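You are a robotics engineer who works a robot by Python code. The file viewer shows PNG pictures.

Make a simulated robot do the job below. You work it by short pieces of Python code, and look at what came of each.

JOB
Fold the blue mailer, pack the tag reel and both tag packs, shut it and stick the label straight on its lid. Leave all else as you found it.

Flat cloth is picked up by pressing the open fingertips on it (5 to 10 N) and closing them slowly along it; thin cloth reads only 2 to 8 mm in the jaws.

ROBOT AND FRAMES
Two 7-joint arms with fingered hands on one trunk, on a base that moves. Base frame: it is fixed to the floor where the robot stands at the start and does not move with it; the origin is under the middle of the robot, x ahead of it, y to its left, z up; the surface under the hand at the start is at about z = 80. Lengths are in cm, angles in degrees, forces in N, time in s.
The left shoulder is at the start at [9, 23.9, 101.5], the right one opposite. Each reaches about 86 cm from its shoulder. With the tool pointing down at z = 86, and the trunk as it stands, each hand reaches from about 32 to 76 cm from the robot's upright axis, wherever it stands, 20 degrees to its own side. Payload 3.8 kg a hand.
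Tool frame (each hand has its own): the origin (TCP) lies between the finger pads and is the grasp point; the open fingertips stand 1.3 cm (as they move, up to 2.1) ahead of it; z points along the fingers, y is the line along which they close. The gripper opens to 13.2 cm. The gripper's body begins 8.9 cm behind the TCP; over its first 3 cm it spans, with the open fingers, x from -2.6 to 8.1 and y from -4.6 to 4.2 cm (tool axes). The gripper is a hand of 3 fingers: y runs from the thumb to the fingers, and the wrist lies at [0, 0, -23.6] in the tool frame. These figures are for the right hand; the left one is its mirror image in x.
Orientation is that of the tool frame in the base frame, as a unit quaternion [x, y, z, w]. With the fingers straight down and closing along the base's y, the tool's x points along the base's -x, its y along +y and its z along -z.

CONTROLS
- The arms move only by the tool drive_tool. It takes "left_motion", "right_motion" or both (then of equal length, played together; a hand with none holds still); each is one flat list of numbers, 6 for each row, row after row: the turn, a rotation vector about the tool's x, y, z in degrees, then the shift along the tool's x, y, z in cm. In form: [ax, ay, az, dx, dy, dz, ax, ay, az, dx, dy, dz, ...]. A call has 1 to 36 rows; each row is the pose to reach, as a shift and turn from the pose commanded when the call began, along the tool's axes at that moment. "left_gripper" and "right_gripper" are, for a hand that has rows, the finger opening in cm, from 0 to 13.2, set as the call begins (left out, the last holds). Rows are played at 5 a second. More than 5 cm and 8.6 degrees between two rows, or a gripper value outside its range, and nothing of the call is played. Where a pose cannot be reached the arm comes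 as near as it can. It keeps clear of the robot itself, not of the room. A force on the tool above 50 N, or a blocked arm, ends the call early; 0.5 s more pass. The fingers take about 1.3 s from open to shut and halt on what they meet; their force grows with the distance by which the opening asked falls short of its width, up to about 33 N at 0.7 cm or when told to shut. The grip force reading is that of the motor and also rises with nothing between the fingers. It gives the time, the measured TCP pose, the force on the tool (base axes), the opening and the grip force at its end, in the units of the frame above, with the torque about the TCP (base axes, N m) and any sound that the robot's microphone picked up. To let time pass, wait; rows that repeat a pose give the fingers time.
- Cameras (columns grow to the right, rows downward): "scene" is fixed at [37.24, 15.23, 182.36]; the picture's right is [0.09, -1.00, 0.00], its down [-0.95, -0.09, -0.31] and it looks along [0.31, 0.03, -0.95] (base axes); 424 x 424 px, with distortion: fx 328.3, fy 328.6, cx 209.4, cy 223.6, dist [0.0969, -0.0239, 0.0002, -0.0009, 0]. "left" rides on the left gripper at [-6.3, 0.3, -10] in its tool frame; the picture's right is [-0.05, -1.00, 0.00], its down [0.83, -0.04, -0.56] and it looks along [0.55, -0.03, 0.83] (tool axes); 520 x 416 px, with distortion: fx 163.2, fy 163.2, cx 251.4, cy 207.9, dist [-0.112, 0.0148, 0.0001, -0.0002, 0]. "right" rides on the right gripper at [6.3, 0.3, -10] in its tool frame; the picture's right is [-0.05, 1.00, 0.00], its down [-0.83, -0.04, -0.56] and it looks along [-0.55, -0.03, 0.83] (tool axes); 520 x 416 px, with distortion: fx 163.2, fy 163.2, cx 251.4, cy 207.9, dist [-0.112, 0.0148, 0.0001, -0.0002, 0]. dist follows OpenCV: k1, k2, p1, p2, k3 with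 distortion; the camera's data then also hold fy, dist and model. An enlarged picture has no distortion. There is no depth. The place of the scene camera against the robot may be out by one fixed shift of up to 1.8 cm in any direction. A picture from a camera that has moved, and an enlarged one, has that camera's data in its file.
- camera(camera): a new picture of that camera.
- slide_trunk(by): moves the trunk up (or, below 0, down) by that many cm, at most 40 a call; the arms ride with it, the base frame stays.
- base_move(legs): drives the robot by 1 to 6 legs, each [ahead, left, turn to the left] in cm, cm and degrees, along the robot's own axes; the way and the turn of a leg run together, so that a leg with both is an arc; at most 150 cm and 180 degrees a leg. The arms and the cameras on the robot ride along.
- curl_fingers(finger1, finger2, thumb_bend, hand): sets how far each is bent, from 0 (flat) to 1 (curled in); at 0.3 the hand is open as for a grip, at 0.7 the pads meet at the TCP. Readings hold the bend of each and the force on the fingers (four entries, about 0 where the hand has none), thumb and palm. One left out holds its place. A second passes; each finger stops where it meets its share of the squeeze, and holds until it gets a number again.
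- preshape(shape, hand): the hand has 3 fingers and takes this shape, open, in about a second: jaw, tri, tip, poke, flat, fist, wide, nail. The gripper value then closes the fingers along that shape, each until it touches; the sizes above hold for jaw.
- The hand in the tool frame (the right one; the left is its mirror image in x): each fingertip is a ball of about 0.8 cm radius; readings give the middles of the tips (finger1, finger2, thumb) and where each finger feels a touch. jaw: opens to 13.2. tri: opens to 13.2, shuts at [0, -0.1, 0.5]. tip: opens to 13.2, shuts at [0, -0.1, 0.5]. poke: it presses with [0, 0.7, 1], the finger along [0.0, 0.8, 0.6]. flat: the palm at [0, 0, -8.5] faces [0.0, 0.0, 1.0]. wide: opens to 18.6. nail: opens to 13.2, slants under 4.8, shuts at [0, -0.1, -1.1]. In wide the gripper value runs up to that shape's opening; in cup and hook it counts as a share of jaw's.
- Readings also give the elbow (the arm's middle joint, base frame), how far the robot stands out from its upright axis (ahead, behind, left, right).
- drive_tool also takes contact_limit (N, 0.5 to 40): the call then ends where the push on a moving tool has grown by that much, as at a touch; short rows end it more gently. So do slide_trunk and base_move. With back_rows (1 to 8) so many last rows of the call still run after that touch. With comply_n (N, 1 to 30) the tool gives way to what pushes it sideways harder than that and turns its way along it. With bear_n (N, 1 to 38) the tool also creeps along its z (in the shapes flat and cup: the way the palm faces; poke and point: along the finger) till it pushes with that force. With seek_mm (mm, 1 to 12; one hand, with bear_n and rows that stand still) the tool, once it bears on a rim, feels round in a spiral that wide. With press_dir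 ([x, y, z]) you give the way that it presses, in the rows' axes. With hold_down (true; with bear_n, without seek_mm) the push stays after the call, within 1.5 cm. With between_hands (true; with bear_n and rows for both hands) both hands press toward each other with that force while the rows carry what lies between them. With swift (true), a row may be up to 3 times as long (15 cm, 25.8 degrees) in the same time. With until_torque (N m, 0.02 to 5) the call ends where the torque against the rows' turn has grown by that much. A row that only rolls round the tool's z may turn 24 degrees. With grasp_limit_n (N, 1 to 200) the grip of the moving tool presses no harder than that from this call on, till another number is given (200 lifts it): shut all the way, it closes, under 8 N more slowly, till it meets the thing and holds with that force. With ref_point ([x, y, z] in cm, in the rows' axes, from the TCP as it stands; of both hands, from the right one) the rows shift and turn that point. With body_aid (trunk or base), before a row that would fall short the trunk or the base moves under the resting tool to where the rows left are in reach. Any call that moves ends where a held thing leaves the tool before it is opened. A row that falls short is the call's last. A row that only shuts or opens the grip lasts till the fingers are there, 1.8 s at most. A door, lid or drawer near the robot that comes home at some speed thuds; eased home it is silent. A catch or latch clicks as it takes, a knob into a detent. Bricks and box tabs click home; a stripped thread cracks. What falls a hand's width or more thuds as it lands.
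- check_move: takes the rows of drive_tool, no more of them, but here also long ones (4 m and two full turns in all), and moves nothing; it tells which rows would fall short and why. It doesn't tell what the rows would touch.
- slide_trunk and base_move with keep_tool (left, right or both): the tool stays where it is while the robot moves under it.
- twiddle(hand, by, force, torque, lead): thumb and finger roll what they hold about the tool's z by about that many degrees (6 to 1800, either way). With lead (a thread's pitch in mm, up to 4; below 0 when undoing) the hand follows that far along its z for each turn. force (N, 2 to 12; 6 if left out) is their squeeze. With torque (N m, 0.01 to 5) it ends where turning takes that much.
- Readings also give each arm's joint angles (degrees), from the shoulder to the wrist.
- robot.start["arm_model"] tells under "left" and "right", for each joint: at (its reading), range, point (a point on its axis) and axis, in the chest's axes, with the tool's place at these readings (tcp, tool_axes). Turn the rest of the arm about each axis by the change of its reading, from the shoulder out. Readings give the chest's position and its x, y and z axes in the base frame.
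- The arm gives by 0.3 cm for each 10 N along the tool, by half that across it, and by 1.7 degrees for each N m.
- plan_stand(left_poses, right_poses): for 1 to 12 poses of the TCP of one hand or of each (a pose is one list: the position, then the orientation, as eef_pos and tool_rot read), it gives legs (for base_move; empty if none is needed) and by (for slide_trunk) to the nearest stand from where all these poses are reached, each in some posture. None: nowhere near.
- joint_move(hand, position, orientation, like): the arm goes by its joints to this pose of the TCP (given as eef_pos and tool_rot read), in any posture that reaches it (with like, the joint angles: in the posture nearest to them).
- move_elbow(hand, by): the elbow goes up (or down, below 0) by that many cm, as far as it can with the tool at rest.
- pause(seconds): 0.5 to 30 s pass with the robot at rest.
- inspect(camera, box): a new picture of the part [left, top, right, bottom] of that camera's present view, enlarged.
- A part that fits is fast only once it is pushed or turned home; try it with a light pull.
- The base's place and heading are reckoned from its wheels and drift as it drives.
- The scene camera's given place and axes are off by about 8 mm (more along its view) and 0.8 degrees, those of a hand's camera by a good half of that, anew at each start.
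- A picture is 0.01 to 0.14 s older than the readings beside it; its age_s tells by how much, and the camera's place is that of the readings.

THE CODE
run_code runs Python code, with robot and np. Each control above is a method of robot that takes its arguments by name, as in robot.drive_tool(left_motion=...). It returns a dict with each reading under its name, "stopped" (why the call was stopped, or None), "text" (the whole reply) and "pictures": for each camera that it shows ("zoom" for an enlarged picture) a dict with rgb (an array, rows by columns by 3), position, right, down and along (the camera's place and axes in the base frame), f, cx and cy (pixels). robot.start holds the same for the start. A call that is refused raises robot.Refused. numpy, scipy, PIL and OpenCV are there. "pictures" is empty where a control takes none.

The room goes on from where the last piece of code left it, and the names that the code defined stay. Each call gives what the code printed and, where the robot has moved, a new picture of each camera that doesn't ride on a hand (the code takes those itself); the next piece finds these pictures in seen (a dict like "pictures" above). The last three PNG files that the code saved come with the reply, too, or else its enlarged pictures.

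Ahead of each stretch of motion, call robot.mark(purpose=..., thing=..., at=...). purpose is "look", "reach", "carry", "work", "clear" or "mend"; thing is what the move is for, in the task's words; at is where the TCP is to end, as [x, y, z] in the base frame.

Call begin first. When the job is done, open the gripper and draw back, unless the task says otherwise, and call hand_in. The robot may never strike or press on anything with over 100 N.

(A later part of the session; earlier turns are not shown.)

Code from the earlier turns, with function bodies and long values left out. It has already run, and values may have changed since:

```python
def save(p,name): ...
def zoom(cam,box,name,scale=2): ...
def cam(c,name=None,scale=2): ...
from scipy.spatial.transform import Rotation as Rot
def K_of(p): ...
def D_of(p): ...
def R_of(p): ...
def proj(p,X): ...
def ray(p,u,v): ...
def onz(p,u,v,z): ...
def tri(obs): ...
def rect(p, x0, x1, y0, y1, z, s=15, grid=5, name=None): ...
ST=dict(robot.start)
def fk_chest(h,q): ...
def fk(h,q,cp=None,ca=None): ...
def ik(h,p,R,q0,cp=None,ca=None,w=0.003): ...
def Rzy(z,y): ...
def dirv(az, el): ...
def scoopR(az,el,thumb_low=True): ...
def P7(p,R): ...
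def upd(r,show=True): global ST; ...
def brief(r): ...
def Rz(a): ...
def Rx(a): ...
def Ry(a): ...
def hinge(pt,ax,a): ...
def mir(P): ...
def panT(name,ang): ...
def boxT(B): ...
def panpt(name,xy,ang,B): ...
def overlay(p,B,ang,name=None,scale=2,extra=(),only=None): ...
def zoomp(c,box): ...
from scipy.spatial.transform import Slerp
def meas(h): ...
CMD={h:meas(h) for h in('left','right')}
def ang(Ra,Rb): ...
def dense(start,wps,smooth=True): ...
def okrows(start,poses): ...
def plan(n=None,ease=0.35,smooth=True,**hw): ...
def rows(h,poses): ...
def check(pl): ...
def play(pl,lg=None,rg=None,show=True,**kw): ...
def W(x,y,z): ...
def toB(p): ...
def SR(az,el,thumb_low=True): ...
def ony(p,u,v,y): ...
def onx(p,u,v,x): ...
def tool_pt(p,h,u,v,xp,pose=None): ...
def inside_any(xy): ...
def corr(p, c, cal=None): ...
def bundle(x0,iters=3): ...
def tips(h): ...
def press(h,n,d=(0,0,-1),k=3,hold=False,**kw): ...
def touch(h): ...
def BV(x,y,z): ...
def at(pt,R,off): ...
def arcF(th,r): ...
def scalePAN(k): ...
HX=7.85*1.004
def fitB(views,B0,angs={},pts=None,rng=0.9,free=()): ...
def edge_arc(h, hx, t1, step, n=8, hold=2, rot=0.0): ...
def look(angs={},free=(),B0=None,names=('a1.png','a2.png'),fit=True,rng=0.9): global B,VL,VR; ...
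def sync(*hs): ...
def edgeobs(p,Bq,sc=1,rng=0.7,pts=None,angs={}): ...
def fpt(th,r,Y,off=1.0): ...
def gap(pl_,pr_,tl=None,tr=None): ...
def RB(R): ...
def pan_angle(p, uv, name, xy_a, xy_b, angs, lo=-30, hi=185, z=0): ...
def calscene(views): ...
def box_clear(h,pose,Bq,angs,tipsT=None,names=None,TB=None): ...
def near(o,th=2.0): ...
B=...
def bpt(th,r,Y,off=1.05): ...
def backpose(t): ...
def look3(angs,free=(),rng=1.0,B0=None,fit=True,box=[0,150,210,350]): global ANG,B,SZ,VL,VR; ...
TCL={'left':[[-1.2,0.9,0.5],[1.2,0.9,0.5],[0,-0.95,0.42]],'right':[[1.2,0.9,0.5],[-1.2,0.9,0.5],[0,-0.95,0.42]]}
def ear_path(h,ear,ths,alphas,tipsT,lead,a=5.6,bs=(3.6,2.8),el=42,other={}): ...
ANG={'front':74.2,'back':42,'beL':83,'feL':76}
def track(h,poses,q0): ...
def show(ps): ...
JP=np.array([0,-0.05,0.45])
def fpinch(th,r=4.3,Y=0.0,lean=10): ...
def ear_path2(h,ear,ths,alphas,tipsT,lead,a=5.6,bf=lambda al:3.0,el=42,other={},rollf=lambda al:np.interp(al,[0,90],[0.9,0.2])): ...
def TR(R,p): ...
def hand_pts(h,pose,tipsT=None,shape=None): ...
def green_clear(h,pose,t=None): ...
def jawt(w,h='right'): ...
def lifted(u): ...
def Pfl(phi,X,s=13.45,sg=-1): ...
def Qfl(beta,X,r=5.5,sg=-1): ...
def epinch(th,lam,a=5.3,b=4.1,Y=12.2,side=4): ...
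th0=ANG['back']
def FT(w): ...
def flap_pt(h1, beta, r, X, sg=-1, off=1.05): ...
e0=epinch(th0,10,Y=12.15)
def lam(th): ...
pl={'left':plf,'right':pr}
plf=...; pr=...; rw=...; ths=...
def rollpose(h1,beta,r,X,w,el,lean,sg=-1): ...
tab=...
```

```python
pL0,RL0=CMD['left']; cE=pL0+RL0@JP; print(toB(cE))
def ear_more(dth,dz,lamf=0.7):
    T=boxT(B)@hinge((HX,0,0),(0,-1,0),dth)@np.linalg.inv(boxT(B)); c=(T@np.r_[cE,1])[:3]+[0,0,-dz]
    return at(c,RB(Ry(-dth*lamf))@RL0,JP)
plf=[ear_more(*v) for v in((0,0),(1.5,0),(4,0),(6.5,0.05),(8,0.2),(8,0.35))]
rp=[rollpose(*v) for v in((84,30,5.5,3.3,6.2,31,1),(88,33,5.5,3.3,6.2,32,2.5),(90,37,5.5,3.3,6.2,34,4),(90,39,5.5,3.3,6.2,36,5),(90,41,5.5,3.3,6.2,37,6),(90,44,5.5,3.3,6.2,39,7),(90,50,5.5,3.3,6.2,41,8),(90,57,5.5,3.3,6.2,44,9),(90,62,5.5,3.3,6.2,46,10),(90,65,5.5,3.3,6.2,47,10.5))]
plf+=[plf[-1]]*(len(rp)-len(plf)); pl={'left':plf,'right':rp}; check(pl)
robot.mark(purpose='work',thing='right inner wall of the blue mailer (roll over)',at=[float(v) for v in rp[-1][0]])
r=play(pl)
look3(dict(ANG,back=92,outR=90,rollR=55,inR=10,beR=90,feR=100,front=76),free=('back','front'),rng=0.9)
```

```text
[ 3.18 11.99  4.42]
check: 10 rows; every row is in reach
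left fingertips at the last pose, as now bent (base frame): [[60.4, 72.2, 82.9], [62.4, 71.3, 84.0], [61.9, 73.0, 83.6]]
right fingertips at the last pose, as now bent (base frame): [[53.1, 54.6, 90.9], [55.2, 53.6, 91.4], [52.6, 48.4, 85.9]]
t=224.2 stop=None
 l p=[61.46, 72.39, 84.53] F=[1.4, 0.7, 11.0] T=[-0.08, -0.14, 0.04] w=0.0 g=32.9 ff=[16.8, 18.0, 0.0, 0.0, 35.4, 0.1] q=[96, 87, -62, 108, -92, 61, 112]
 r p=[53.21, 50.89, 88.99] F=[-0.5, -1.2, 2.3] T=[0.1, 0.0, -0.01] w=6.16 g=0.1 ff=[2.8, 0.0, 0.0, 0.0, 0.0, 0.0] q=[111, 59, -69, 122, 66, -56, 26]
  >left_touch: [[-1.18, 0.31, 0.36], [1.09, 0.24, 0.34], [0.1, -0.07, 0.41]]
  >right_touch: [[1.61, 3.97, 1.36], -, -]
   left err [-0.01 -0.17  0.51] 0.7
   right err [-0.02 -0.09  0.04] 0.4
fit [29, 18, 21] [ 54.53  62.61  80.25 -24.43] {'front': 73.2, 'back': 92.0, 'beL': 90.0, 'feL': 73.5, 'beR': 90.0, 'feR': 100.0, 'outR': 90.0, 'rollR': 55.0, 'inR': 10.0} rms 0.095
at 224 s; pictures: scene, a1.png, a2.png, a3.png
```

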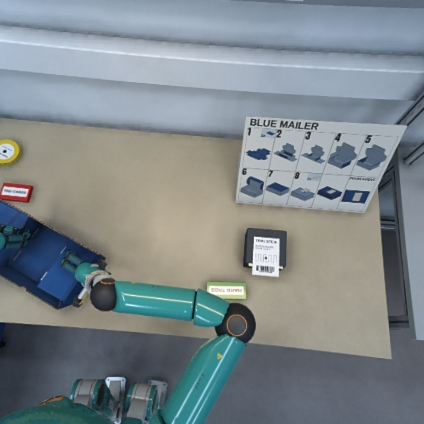

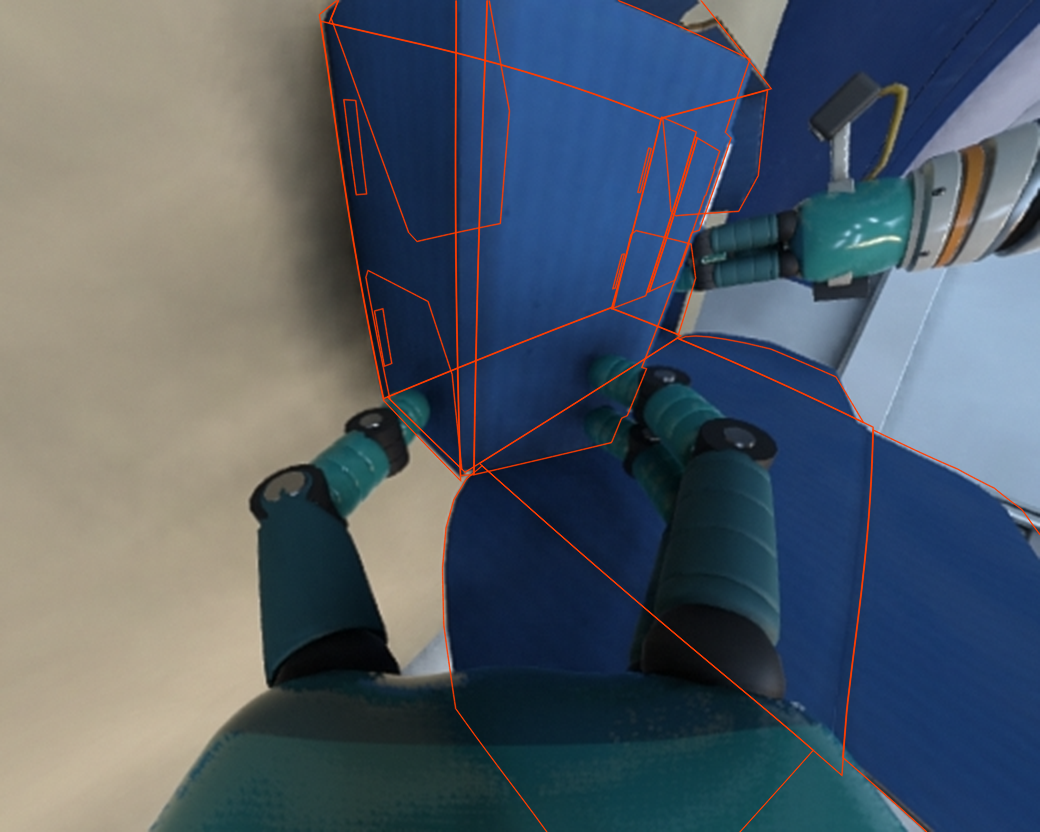

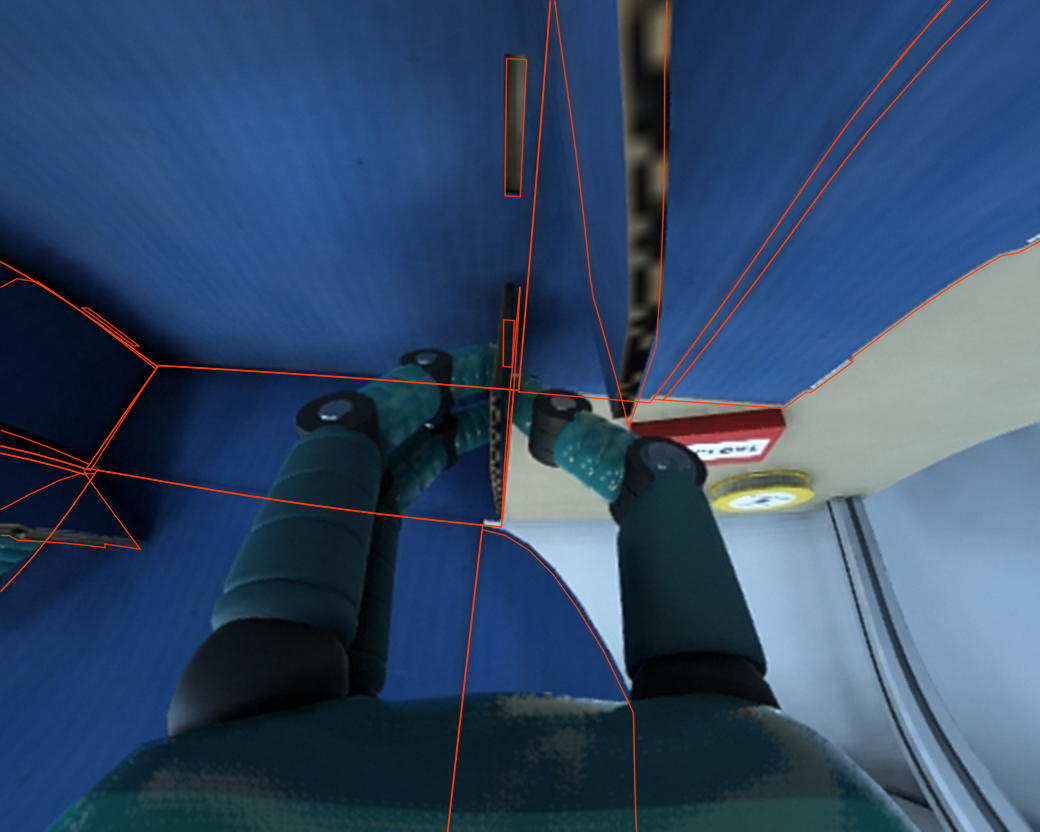

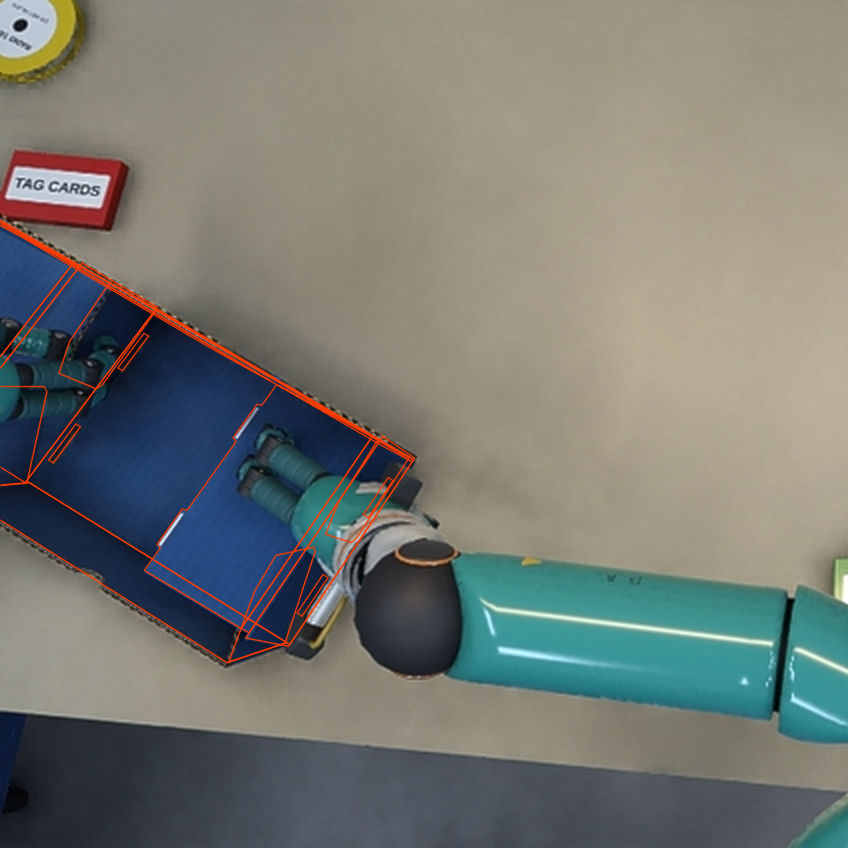

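```python
Z1=corr(zoom('scene',[30,270,90,330],'z1.png'),'scene'); overlay(Z1,B,ANG,'z2.png')
ZL=corr(zoom('left',[0,40,160,300],'z3.png'),'left')
```

```text
at 224 s; pictures: z1.png, z2.png, z3.png
```

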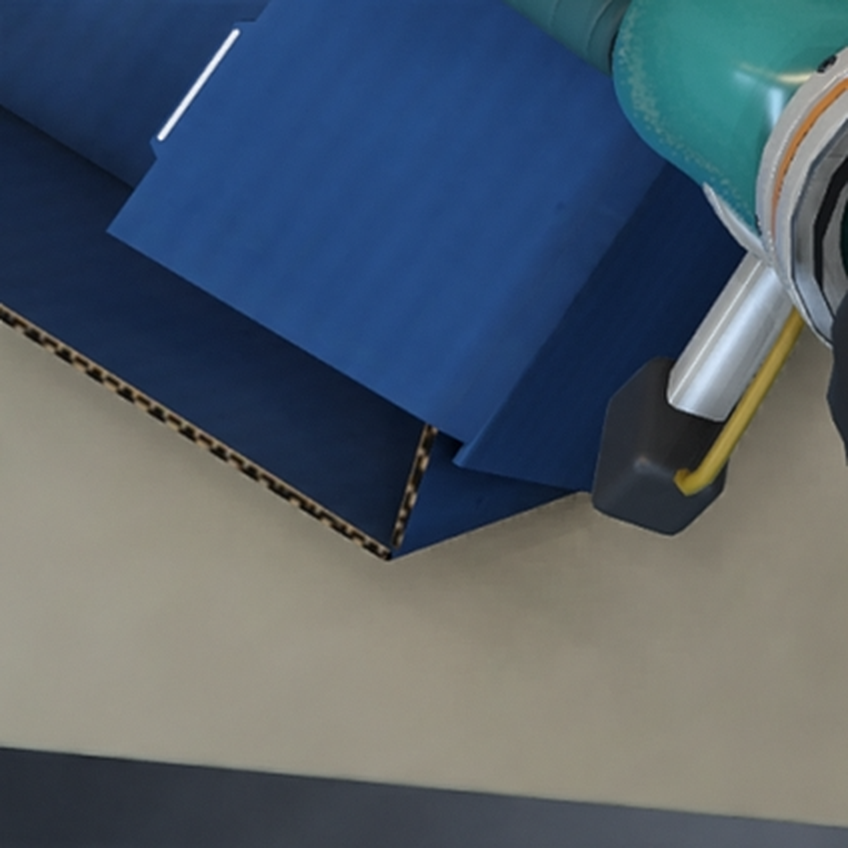

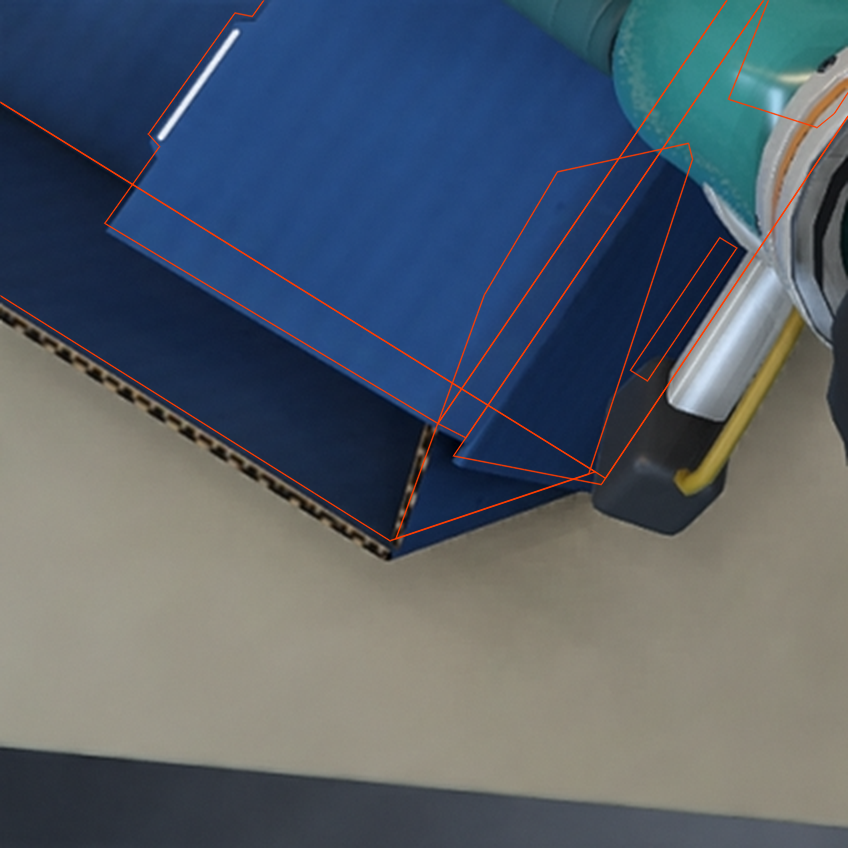

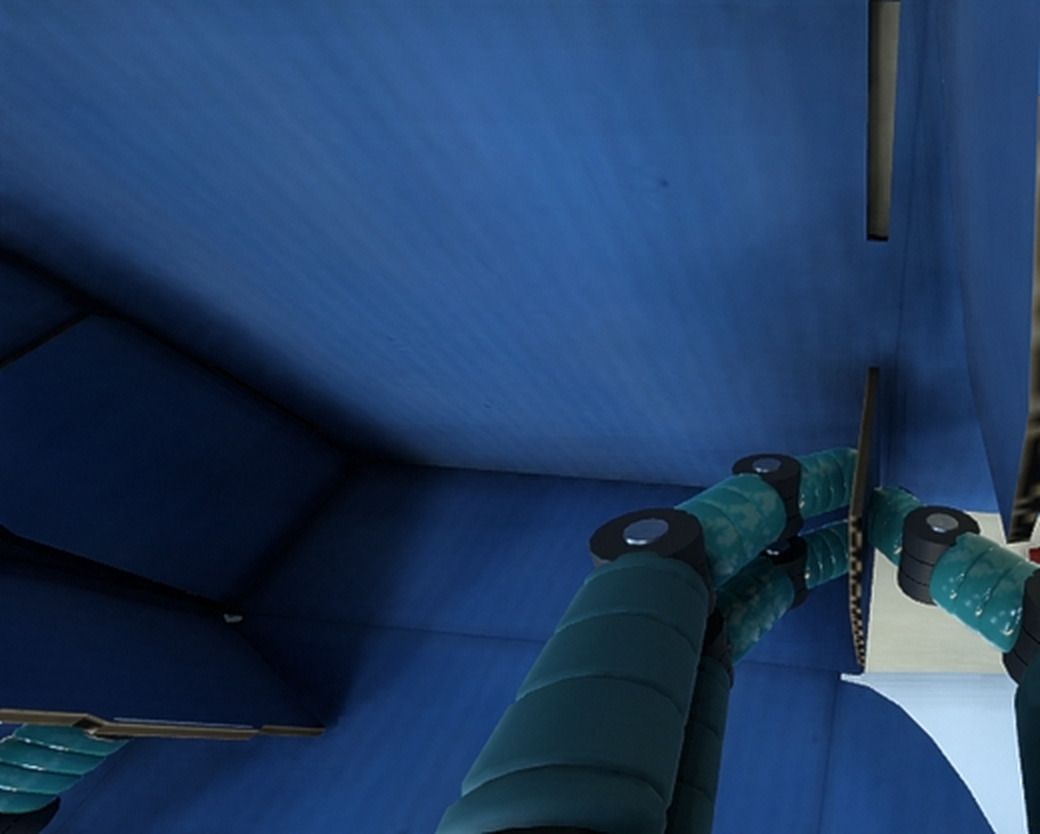

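```python
rp=[rollpose(*v) for v in((90,71,5.5,3.3,6.2,49,11.5),(90,78,5.5,3.3,6.2,52,12),(90,85,5.45,3.3,6.2,55,12.5),(90,92,5.4,3.3,6.2,57,13),(90,100,5.35,3.3,6.2,59,13.5))]
pl={'right':rp}
r=play(pl,contact_limit=7)
print(tips('right'))
look3(dict(ANG,rollR=70,inR=30,feR=105),free=('back','front'),rng=0.9)
Z1=corr(zoom('scene',[30,270,90,330],'z1.png'),'scene')
```

```text
t=225.6 stop=stopped in row 4 (right hand): the force on the tool changed by as much as was asked; the commanded pose now lies on the row's line, as far along as the tool got
 l p=[61.57, 72.55, 84.57] F=[-1.0, -0.4, 3.1] T=[-0.03, -0.11, -0.02] w=0.0 g=32.8 ff=[16.0, 18.2, 0.1, 0.1, 34.1, 0.0] q=[96, 87, -61, 108, -92, 60, 112]
 r p=[53.34, 51.51, 88.39] F=[-0.2, -1.2, 2.0] T=[0.1, -0.01, 0.01] w=6.22 g=0.1 ff=[2.3, 0.1, 0.1, 0.0, 0.1, 0.1] q=[115, 55, -70, 120, 68, -62, 26]
  >left_touch: [[-1.21, 0.23, 0.37], [1.07, 0.19, 0.41], [0.04, -0.1, 0.42]]
  >right_touch: [[1.59, 4.03, 1.49], -, -]
[[  1.93  -7.28   9.8 ]
 [  4.22  -7.23  10.28]
 [  4.14 -13.49   5.5 ]]
fit [22, 17, 17] [ 54.71  62.63  80.25 -24.51] {'front': 73.8, 'back': 91.8, 'beL': 90.0, 'feL': 73.5, 'beR': 90.0, 'feR': 105.0, 'outR': 90.0, 'rollR': 70.0, 'inR': 30.0} rms 0.084
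at 226 s; pictures: scene, a2.png, a3.png, z1.png
```

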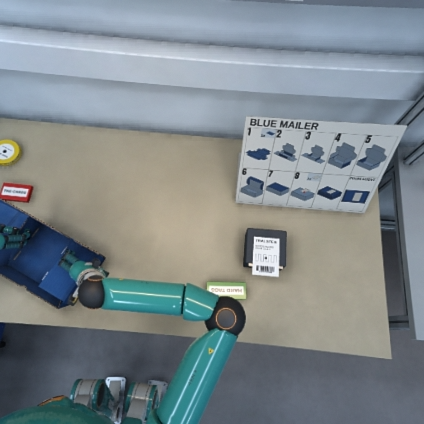

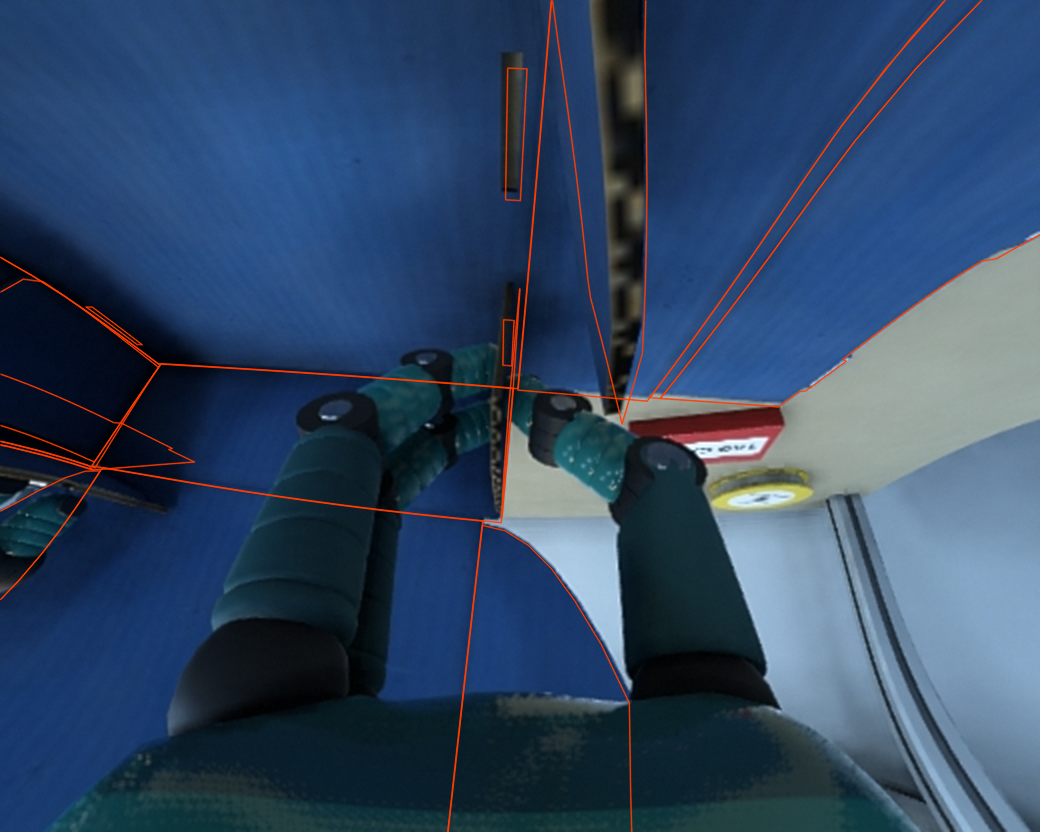

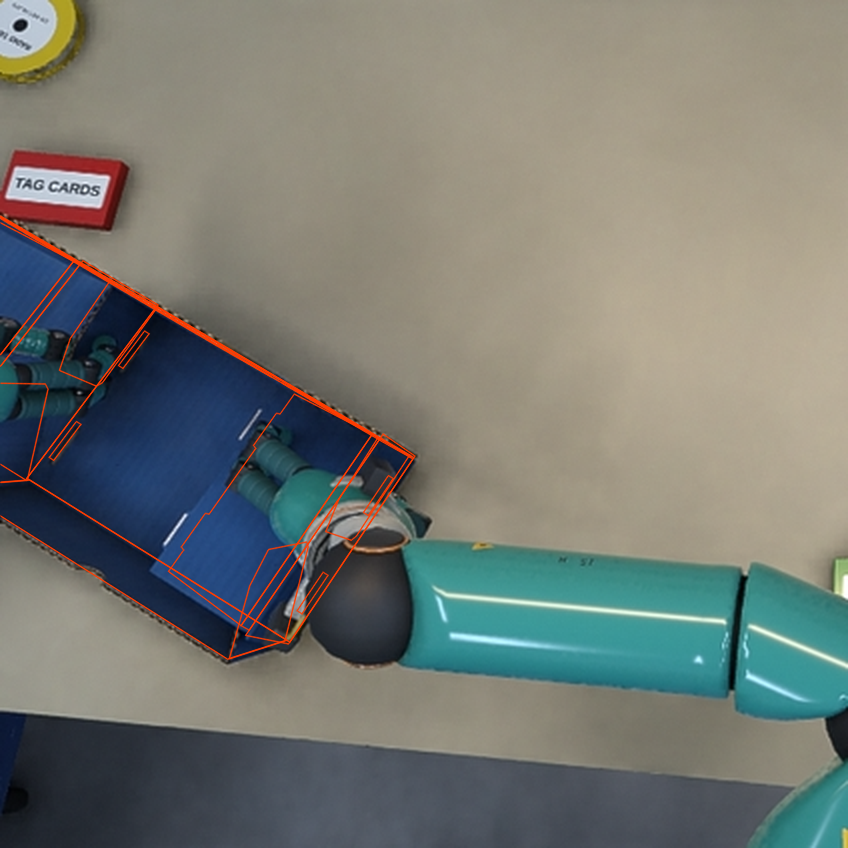

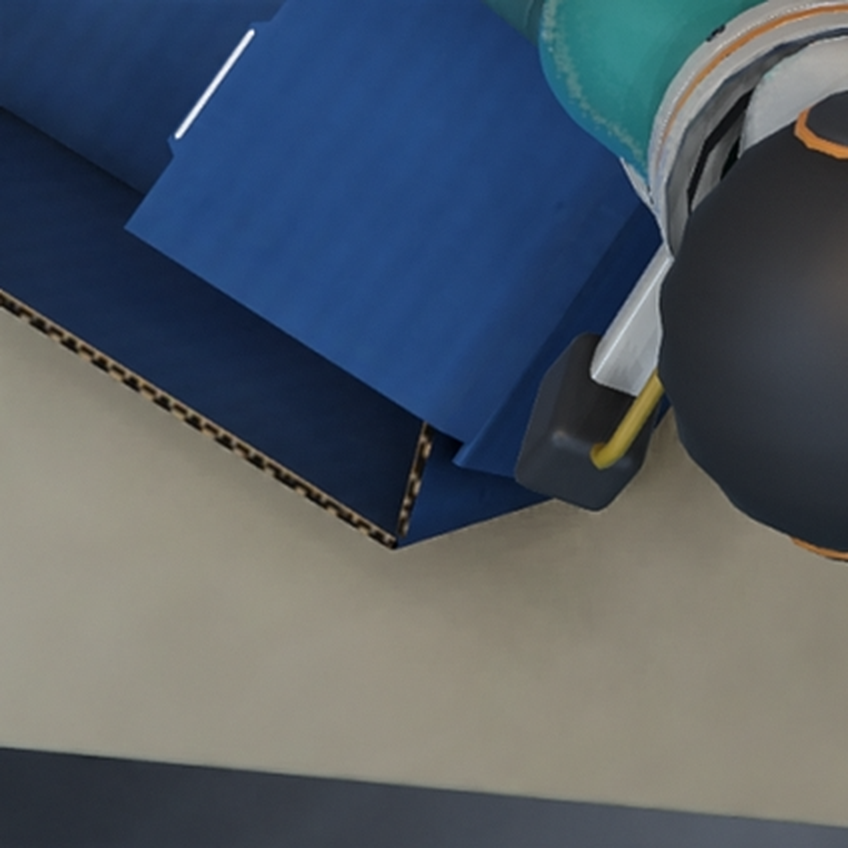

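```python
sync()
ANG.update(rollR=62,inR=15)
def fepinch(th,lam,a=5.3,b=4.1,Y=12.2,side=4):
    t=np.radians(th); c=W(-HX+a*np.sin(t)-b*np.cos(t),Y,a*np.cos(t)+b*np.sin(t))
    return at(c,RB(Ry(lam))@SR(-90,90-side),JP)
f0=fepinch(73.5,-15,Y=12.75)
pL0,RL0=CMD['left']
plf=[(pL0+[0,0,0.25],RL0),(pL0+[0,0,0.5]+BV(0,0.3,0),RL0)]
keep=CMD['left']; CMD['left']=plf[-1]; plf+=plan(left=[f0],n=5,ease=0.5)['left']; CMD['left']=keep
for ps in plf: print(toB(ps[0]),near(box_clear('left',ps,B,dict(ANG,back=88,beL=83),jawt(5.5,'left')),1.6))
check({'left':plf})
robot.mark(purpose='mend',thing='left front ear of the blue mailer (bring the front wall upright)',at=[float(v) for v in f0[0]])
r=play({'left':plf},lg=5.5)
look3(dict(ANG,back=85,beL=82),free=('back','front','feL'),rng=1.0)
```

```text
[ 2.12 11.87  4.57] {}
[ 2.12 12.17  4.82] {}
[ 1.18 12.26  4.98] {}
[-0.21 12.38  5.22] {'feL': (1.5, 24)}
[-1.75 12.52  5.48] {'feL': (0.9, 24)}
[-3.14 12.65  5.71] {'feL': (1.1, 24)}
[-4.08 12.73  5.87] {'feL': (1.5, 24)}
check: 7 rows; every row is in reach
left fingertips at the last pose, as now bent (base frame): [[55.0, 75.6, 85.3], [57.2, 74.6, 85.9], [56.6, 76.3, 85.7]]
t=227.5 stop=None
 l p=[56.21, 75.82, 86.14] F=[0.4, 0.7, -0.8] T=[0.01, 0.04, 0.01] w=5.43 g=0.1 ff=[0.0, 0.0, 0.1, 0.0, 0.0, 0.0] q=[100, 90, -61, 108, -82, 76, 109]
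 r p=[53.34, 51.52, 88.37] F=[-0.7, 0.0, 2.1] T=[0.07, 0.01, 0.06] w=6.22 g=0.1 ff=[2.2, 0.1, 0.1, 0.0, 0.1, 0.0] q=[115, 55, -70, 120, 68, -62, 26]
  >right_touch: [[1.53, 4.07, 1.49], -, -]
   left err [-0.07 -0.09  0.02] 0.4
fit [26, 22, 20] [ 54.43  62.52  80.25 -22.59] {'front': 74.0, 'back': 85.5, 'beL': 82.0, 'feL': 73.1, 'beR': 90.0, 'feR': 105.0, 'outR': 90.0, 'rollR': 62.0, 'inR': 15.0} rms 0.065
at 227 s; pictures: scene, a1.png, a2.png, a3.png
```

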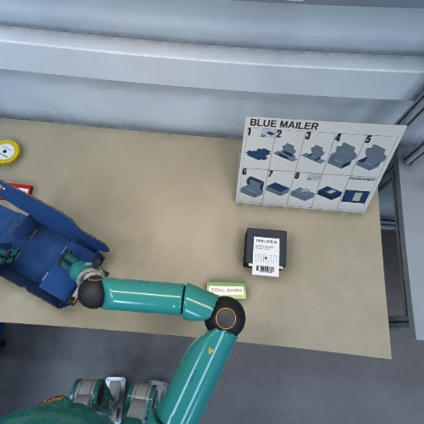

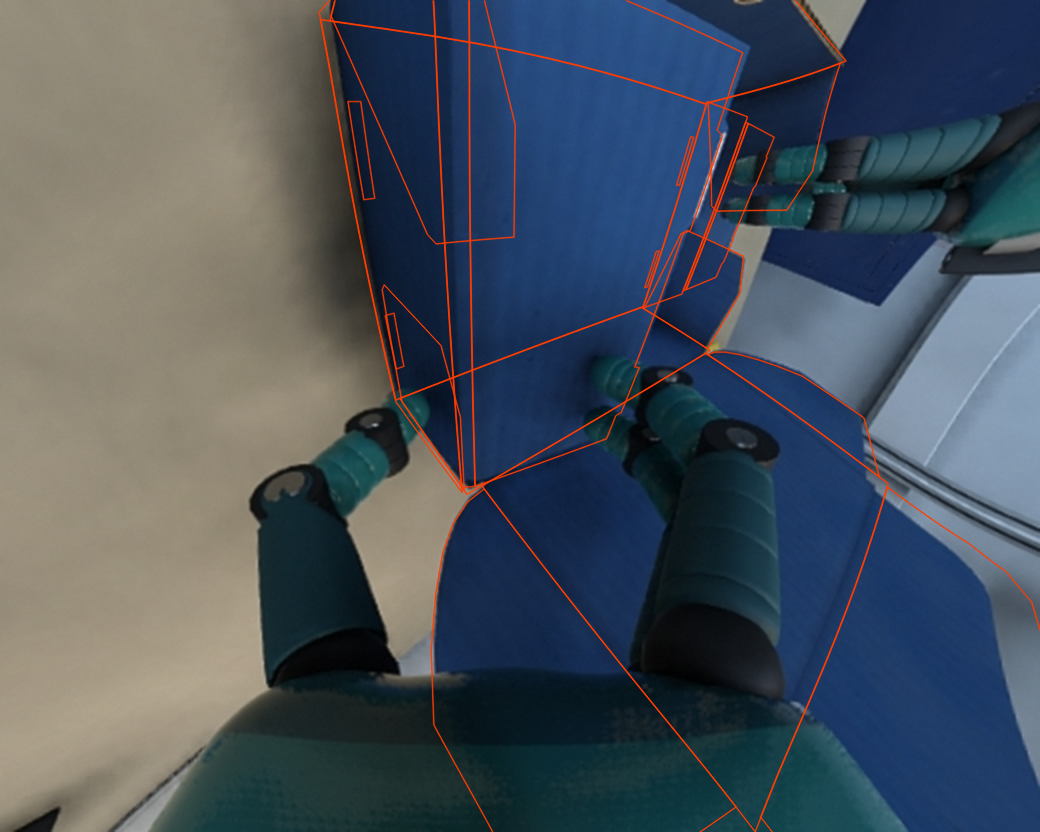

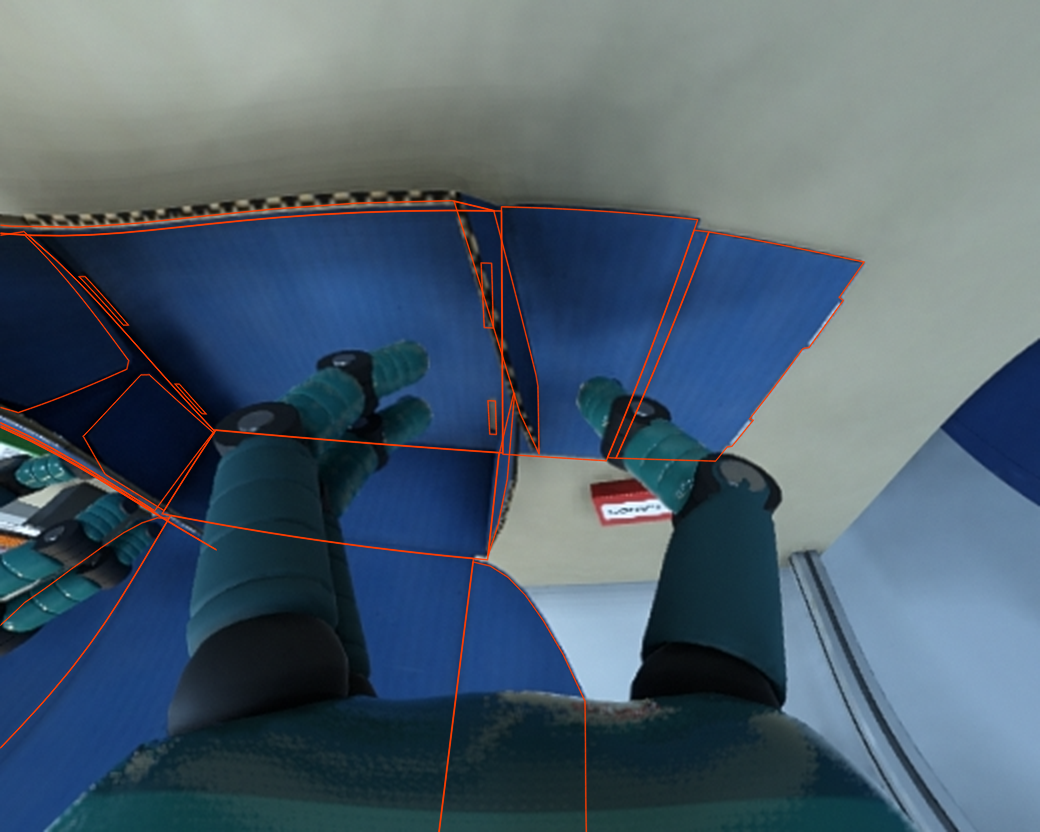

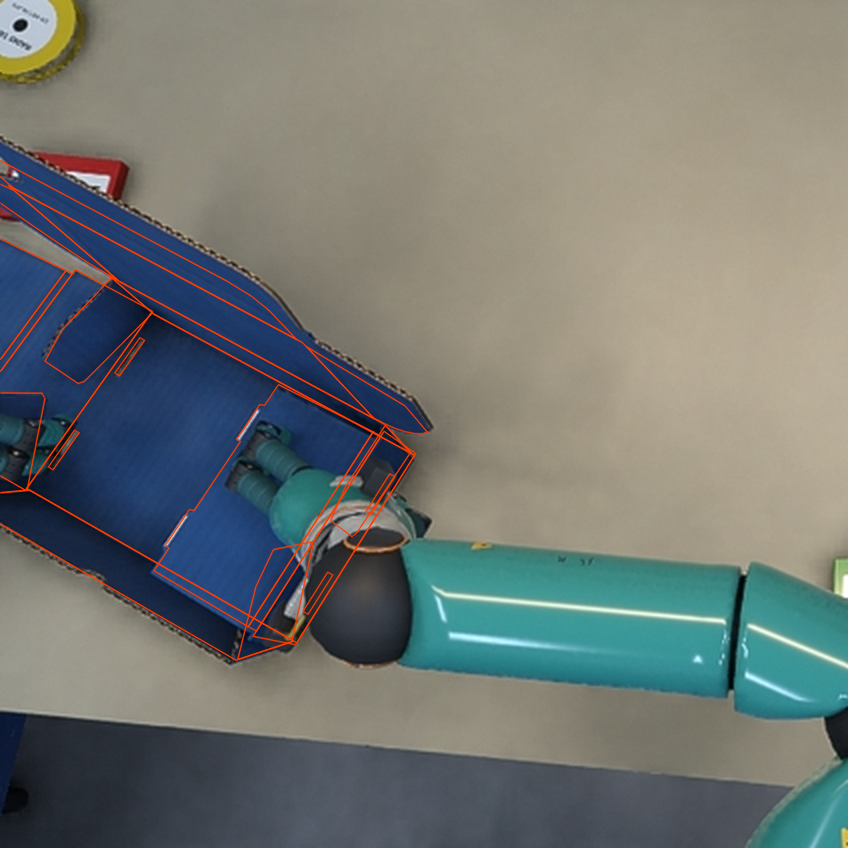

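```python
f0=fepinch(74,-15,Y=12.25)
r=play({'left':[f0]},lg=0,grasp_limit_n=33,show=False)
r=play({'left':[f0]},lg=0)
if ST['left_width']<0.5 and ST['left_finger forces'][4]>6:
    plf=[fepinch(th,-15+(th-74),Y=12.25) for th in(76,79.5,83.5,87,88.5)]
    robot.mark(purpose='work',thing='front wall of the blue mailer (stand it up)',at=[float(v) for v in plf[-1][0]])
    r=play({'left':plf})
    look3(dict(ANG,front=87,feL=89,feR=91),free=('back','front'),rng=0.9)
```

```text
t=229.0 stop=None
 l p=[55.45, 75.34, 85.96] F=[-0.4, 0.6, 0.8] T=[0.02, -0.01, 0.0] w=1.41 g=0.0 ff=[0.1, 0.0, 0.0, 0.0, 0.3, 0.0] q=[100, 90, -60, 111, -83, 76, 113]
 r p=[53.36, 51.53, 88.38] F=[-0.5, 0.6, 2.6] T=[0.1, 0.0, -0.01] w=6.22 g=0.0 ff=[2.4, 0.0, 0.0, 0.0, 0.1, 0.1] q=[115, 55, -70, 120, 68, -62, 26]
  >right_touch: [[1.65, 3.94, 1.45], -, -]
   left err [ 0.05 -0.02 -0.13] 0.3
at 229 s; pictures: scene
```

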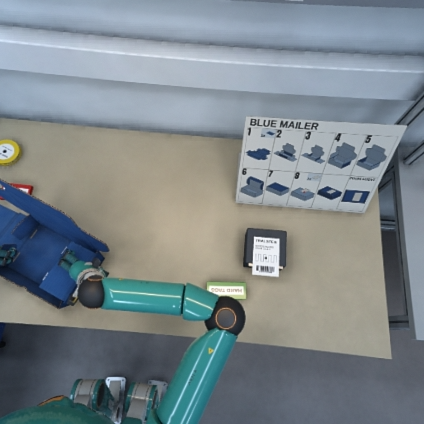

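```python
r=upd(robot.pause(seconds=1.0))
if ST['left_width']<0.5 and ST['left_finger forces'][4]>6:
    plf=[fepinch(th,-15+(th-74),Y=12.25) for th in(76,79.5,83.5,87,88.5)]
    robot.mark(purpose='work',thing='front wall of the blue mailer (stand it up)',at=[float(v) for v in plf[-1][0]])
    r=play({'left':plf})
    look3(dict(ANG,front=87,feL=89,feR=91),free=('back','front'),rng=0.9)
```

```text
t=230.4 stop=None
 l p=[55.41, 75.35, 85.93] F=[0.2, 0.9, 0.0] T=[-0.01, 0.01, -0.04] w=0.02 g=33.1 ff=[14.6, 15.4, 0.1, 0.0, 30.8, 0.1] q=[100, 90, -60, 111, -83, 76, 113]
 r p=[53.34, 51.53, 88.39] F=[-0.8, 0.5, 3.1] T=[0.13, -0.01, 0.03] w=6.2 g=0.0 ff=[3.2, 0.0, 0.0, 0.0, 0.0, 0.1] q=[115, 55, -70, 120, 68, -62, 26]
  >left_touch: [[-1.16, 0.25, 0.38], [1.26, 0.35, 0.53], [-0.04, 0.01, 0.43]]
  >right_touch: [[1.59, 4.0, 1.42], -, -]
t=232.0 stop=None
 l p=[56.69, 74.7, 84.79] F=[-0.5, 0.3, 0.2] T=[-0.02, -0.01, -0.02] w=0.02 g=32.9 ff=[15.0, 15.9, 0.1, 0.0, 31.3, 0.0] q=[105, 78, -64, 95, -81, 92, 110]
 r p=[53.37, 51.51, 88.34] F=[1.0, -0.6, 1.4] T=[0.08, 0.02, -0.02] w=6.13 g=0.1 ff=[1.6, 0.0, 0.0, 0.1, 0.0, 0.0] q=[115, 55, -70, 120, 68, -62, 26]
  >left_touch: [[-1.08, 0.34, 0.39], [1.23, 0.27, 0.51], [0.0, -0.04, 0.42]]
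  >right_touch: [[1.62, 3.87, 1.41], -, -]
   left err [ 0.05 -0.15 -0.15] 0.3
fit [51, 29, 15] [ 54.26  62.53  80.25 -23.66] {'front': 89.6, 'back': 83.1, 'beL': 82.0, 'feL': 89.0, 'beR': 90.0, 'feR': 91.0, 'outR': 90.0, 'rollR': 62.0, 'inR': 15.0} rms 0.066
at 232 s; pictures: scene, a1.png, a2.png, a3.png
```

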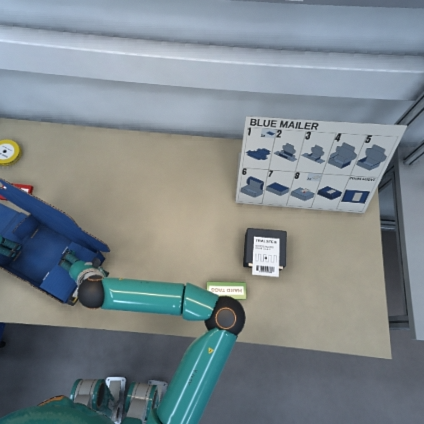

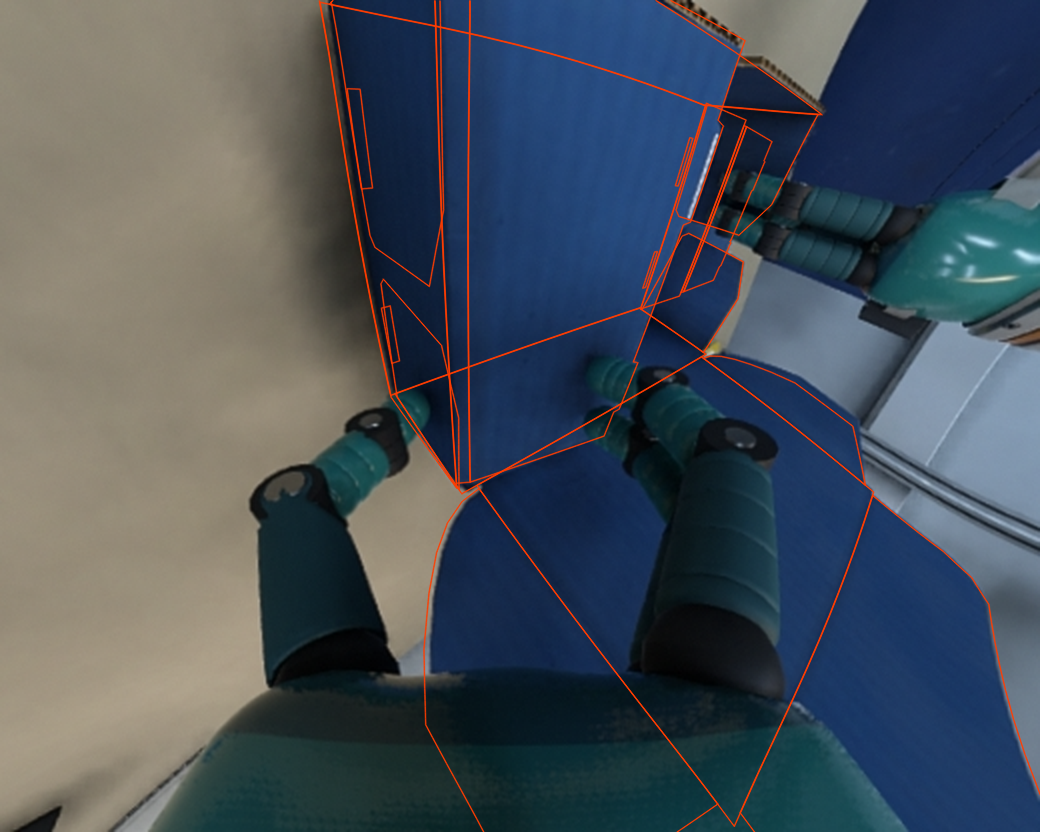

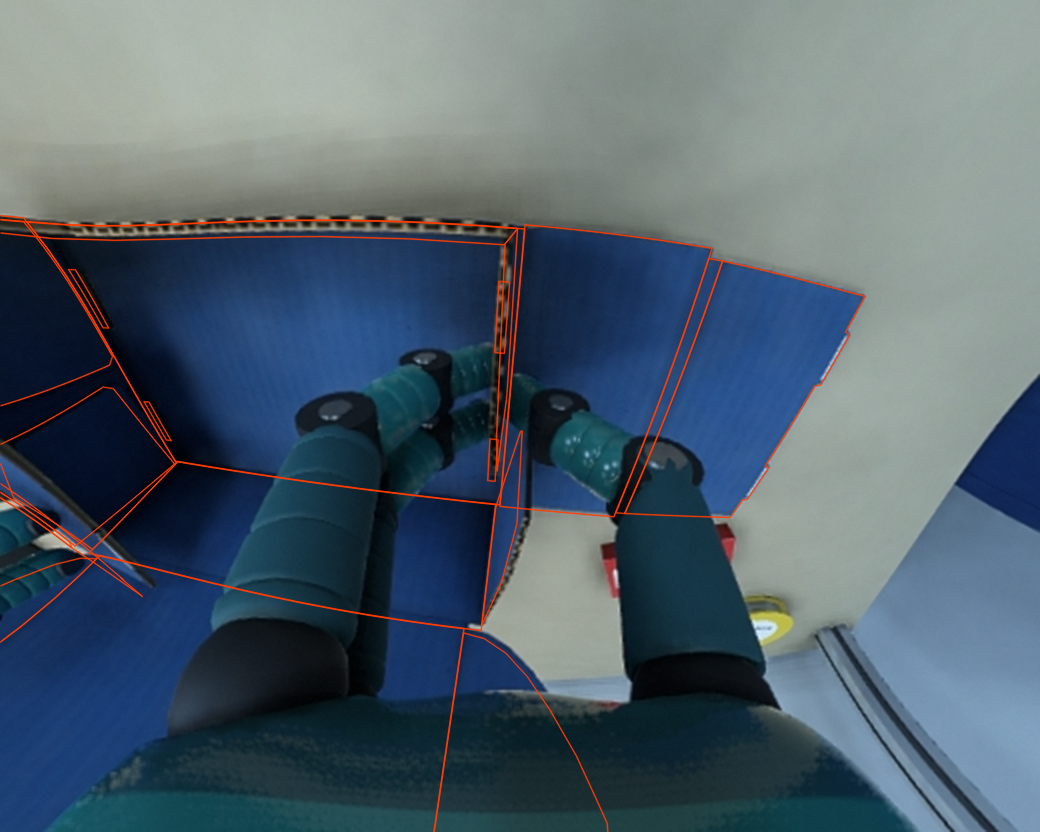

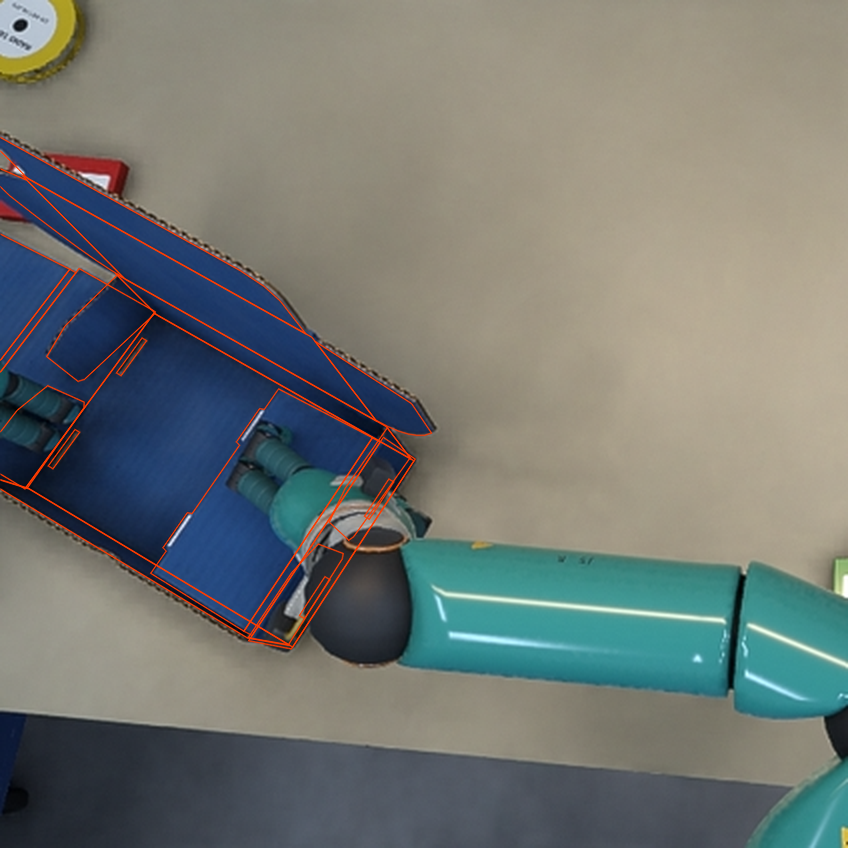

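```python
print(tips('right'))
rp=[rollpose(*v) for v in((90,83,5.45,3.3,6.2,54,12.5),(90,91,5.4,3.3,6.2,56.5,13),(90,100,5.35,3.3,6.2,58.5,13.5),(90,109,5.3,3.3,6.2,60,14),(90,117,5.25,3.3,6.2,61,14),(90,123,5.2,3.3,6.2,61,14))]
for ps in rp: print(toB(ps[0]+ps[1]@FT(6.2)),toB(ps[0]+ps[1]@np.array(jawt(6.2)[2])))
robot.mark(purpose='work',thing='right inner wall of the blue mailer (roll over)',at=[float(v) for v in rp[-1][0]])
r=play({'right':rp},contact_limit=9)
print(tips('right'))
look3(dict(ANG,rollR=100,inR=23),free=('back','front'),rng=0.8)
```

```text
[[  2.04  -7.13   9.67]
 [  4.37  -7.09  10.22]
 [  4.2  -13.36   5.47]]
[ 3.3  -7.07  9.49] [  4.29 -13.56   5.01]
[ 3.3  -6.89  8.76] [  4.27 -13.57   4.56]
[ 3.3  -6.75  7.91] [  4.25 -13.58   3.95]
[ 3.3  -6.75  7.06] [  4.24 -13.68   3.28]
[ 3.3  -6.86  6.31] [  4.21 -13.86   2.66]
[ 3.3  -7.03  5.78] [  4.21 -14.03   2.13]
t=233.9 stop=None
 l p=[56.69, 74.69, 84.79] F=[0.7, 0.4, 1.1] T=[-0.02, -0.04, 0.02] w=0.02 g=33.0 ff=[15.5, 15.8, 0.0, 0.0, 31.3, 0.0] q=[105, 78, -64, 95, -81, 92, 110]
 r p=[53.32, 51.11, 84.64] F=[-0.5, -1.1, 2.6] T=[0.09, -0.01, -0.03] w=6.22 g=0.0 ff=[2.3, 0.0, 0.1, 0.0, 0.1, 0.0] q=[116, 50, -74, 116, 68, -68, 27]
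  >left_touch: [[-1.02, 0.27, 0.39], [1.2, 0.3, 0.49], [-0.03, 0.03, 0.35]]
  >right_touch: [[1.29, 3.48, 0.86], -, -]
   right err [ 0.01 -0.13  0.04] 0.5
[[  2.26  -7.18   5.48]
 [  4.54  -7.24   6.06]
 [  4.28 -14.1    2.2 ]]
fit [19, 28, 4] [ 54.19  62.54  80.25 -23.79] {'front': 89.6, 'back': 83.5, 'beL': 82.0, 'feL': 89.0, 'beR': 90.0, 'feR': 91.0, 'outR': 90.0, 'rollR': 100.0, 'inR': 23.0} rms 0.062
at 234 s; pictures: scene, a1.png, a2.png, a3.png
```

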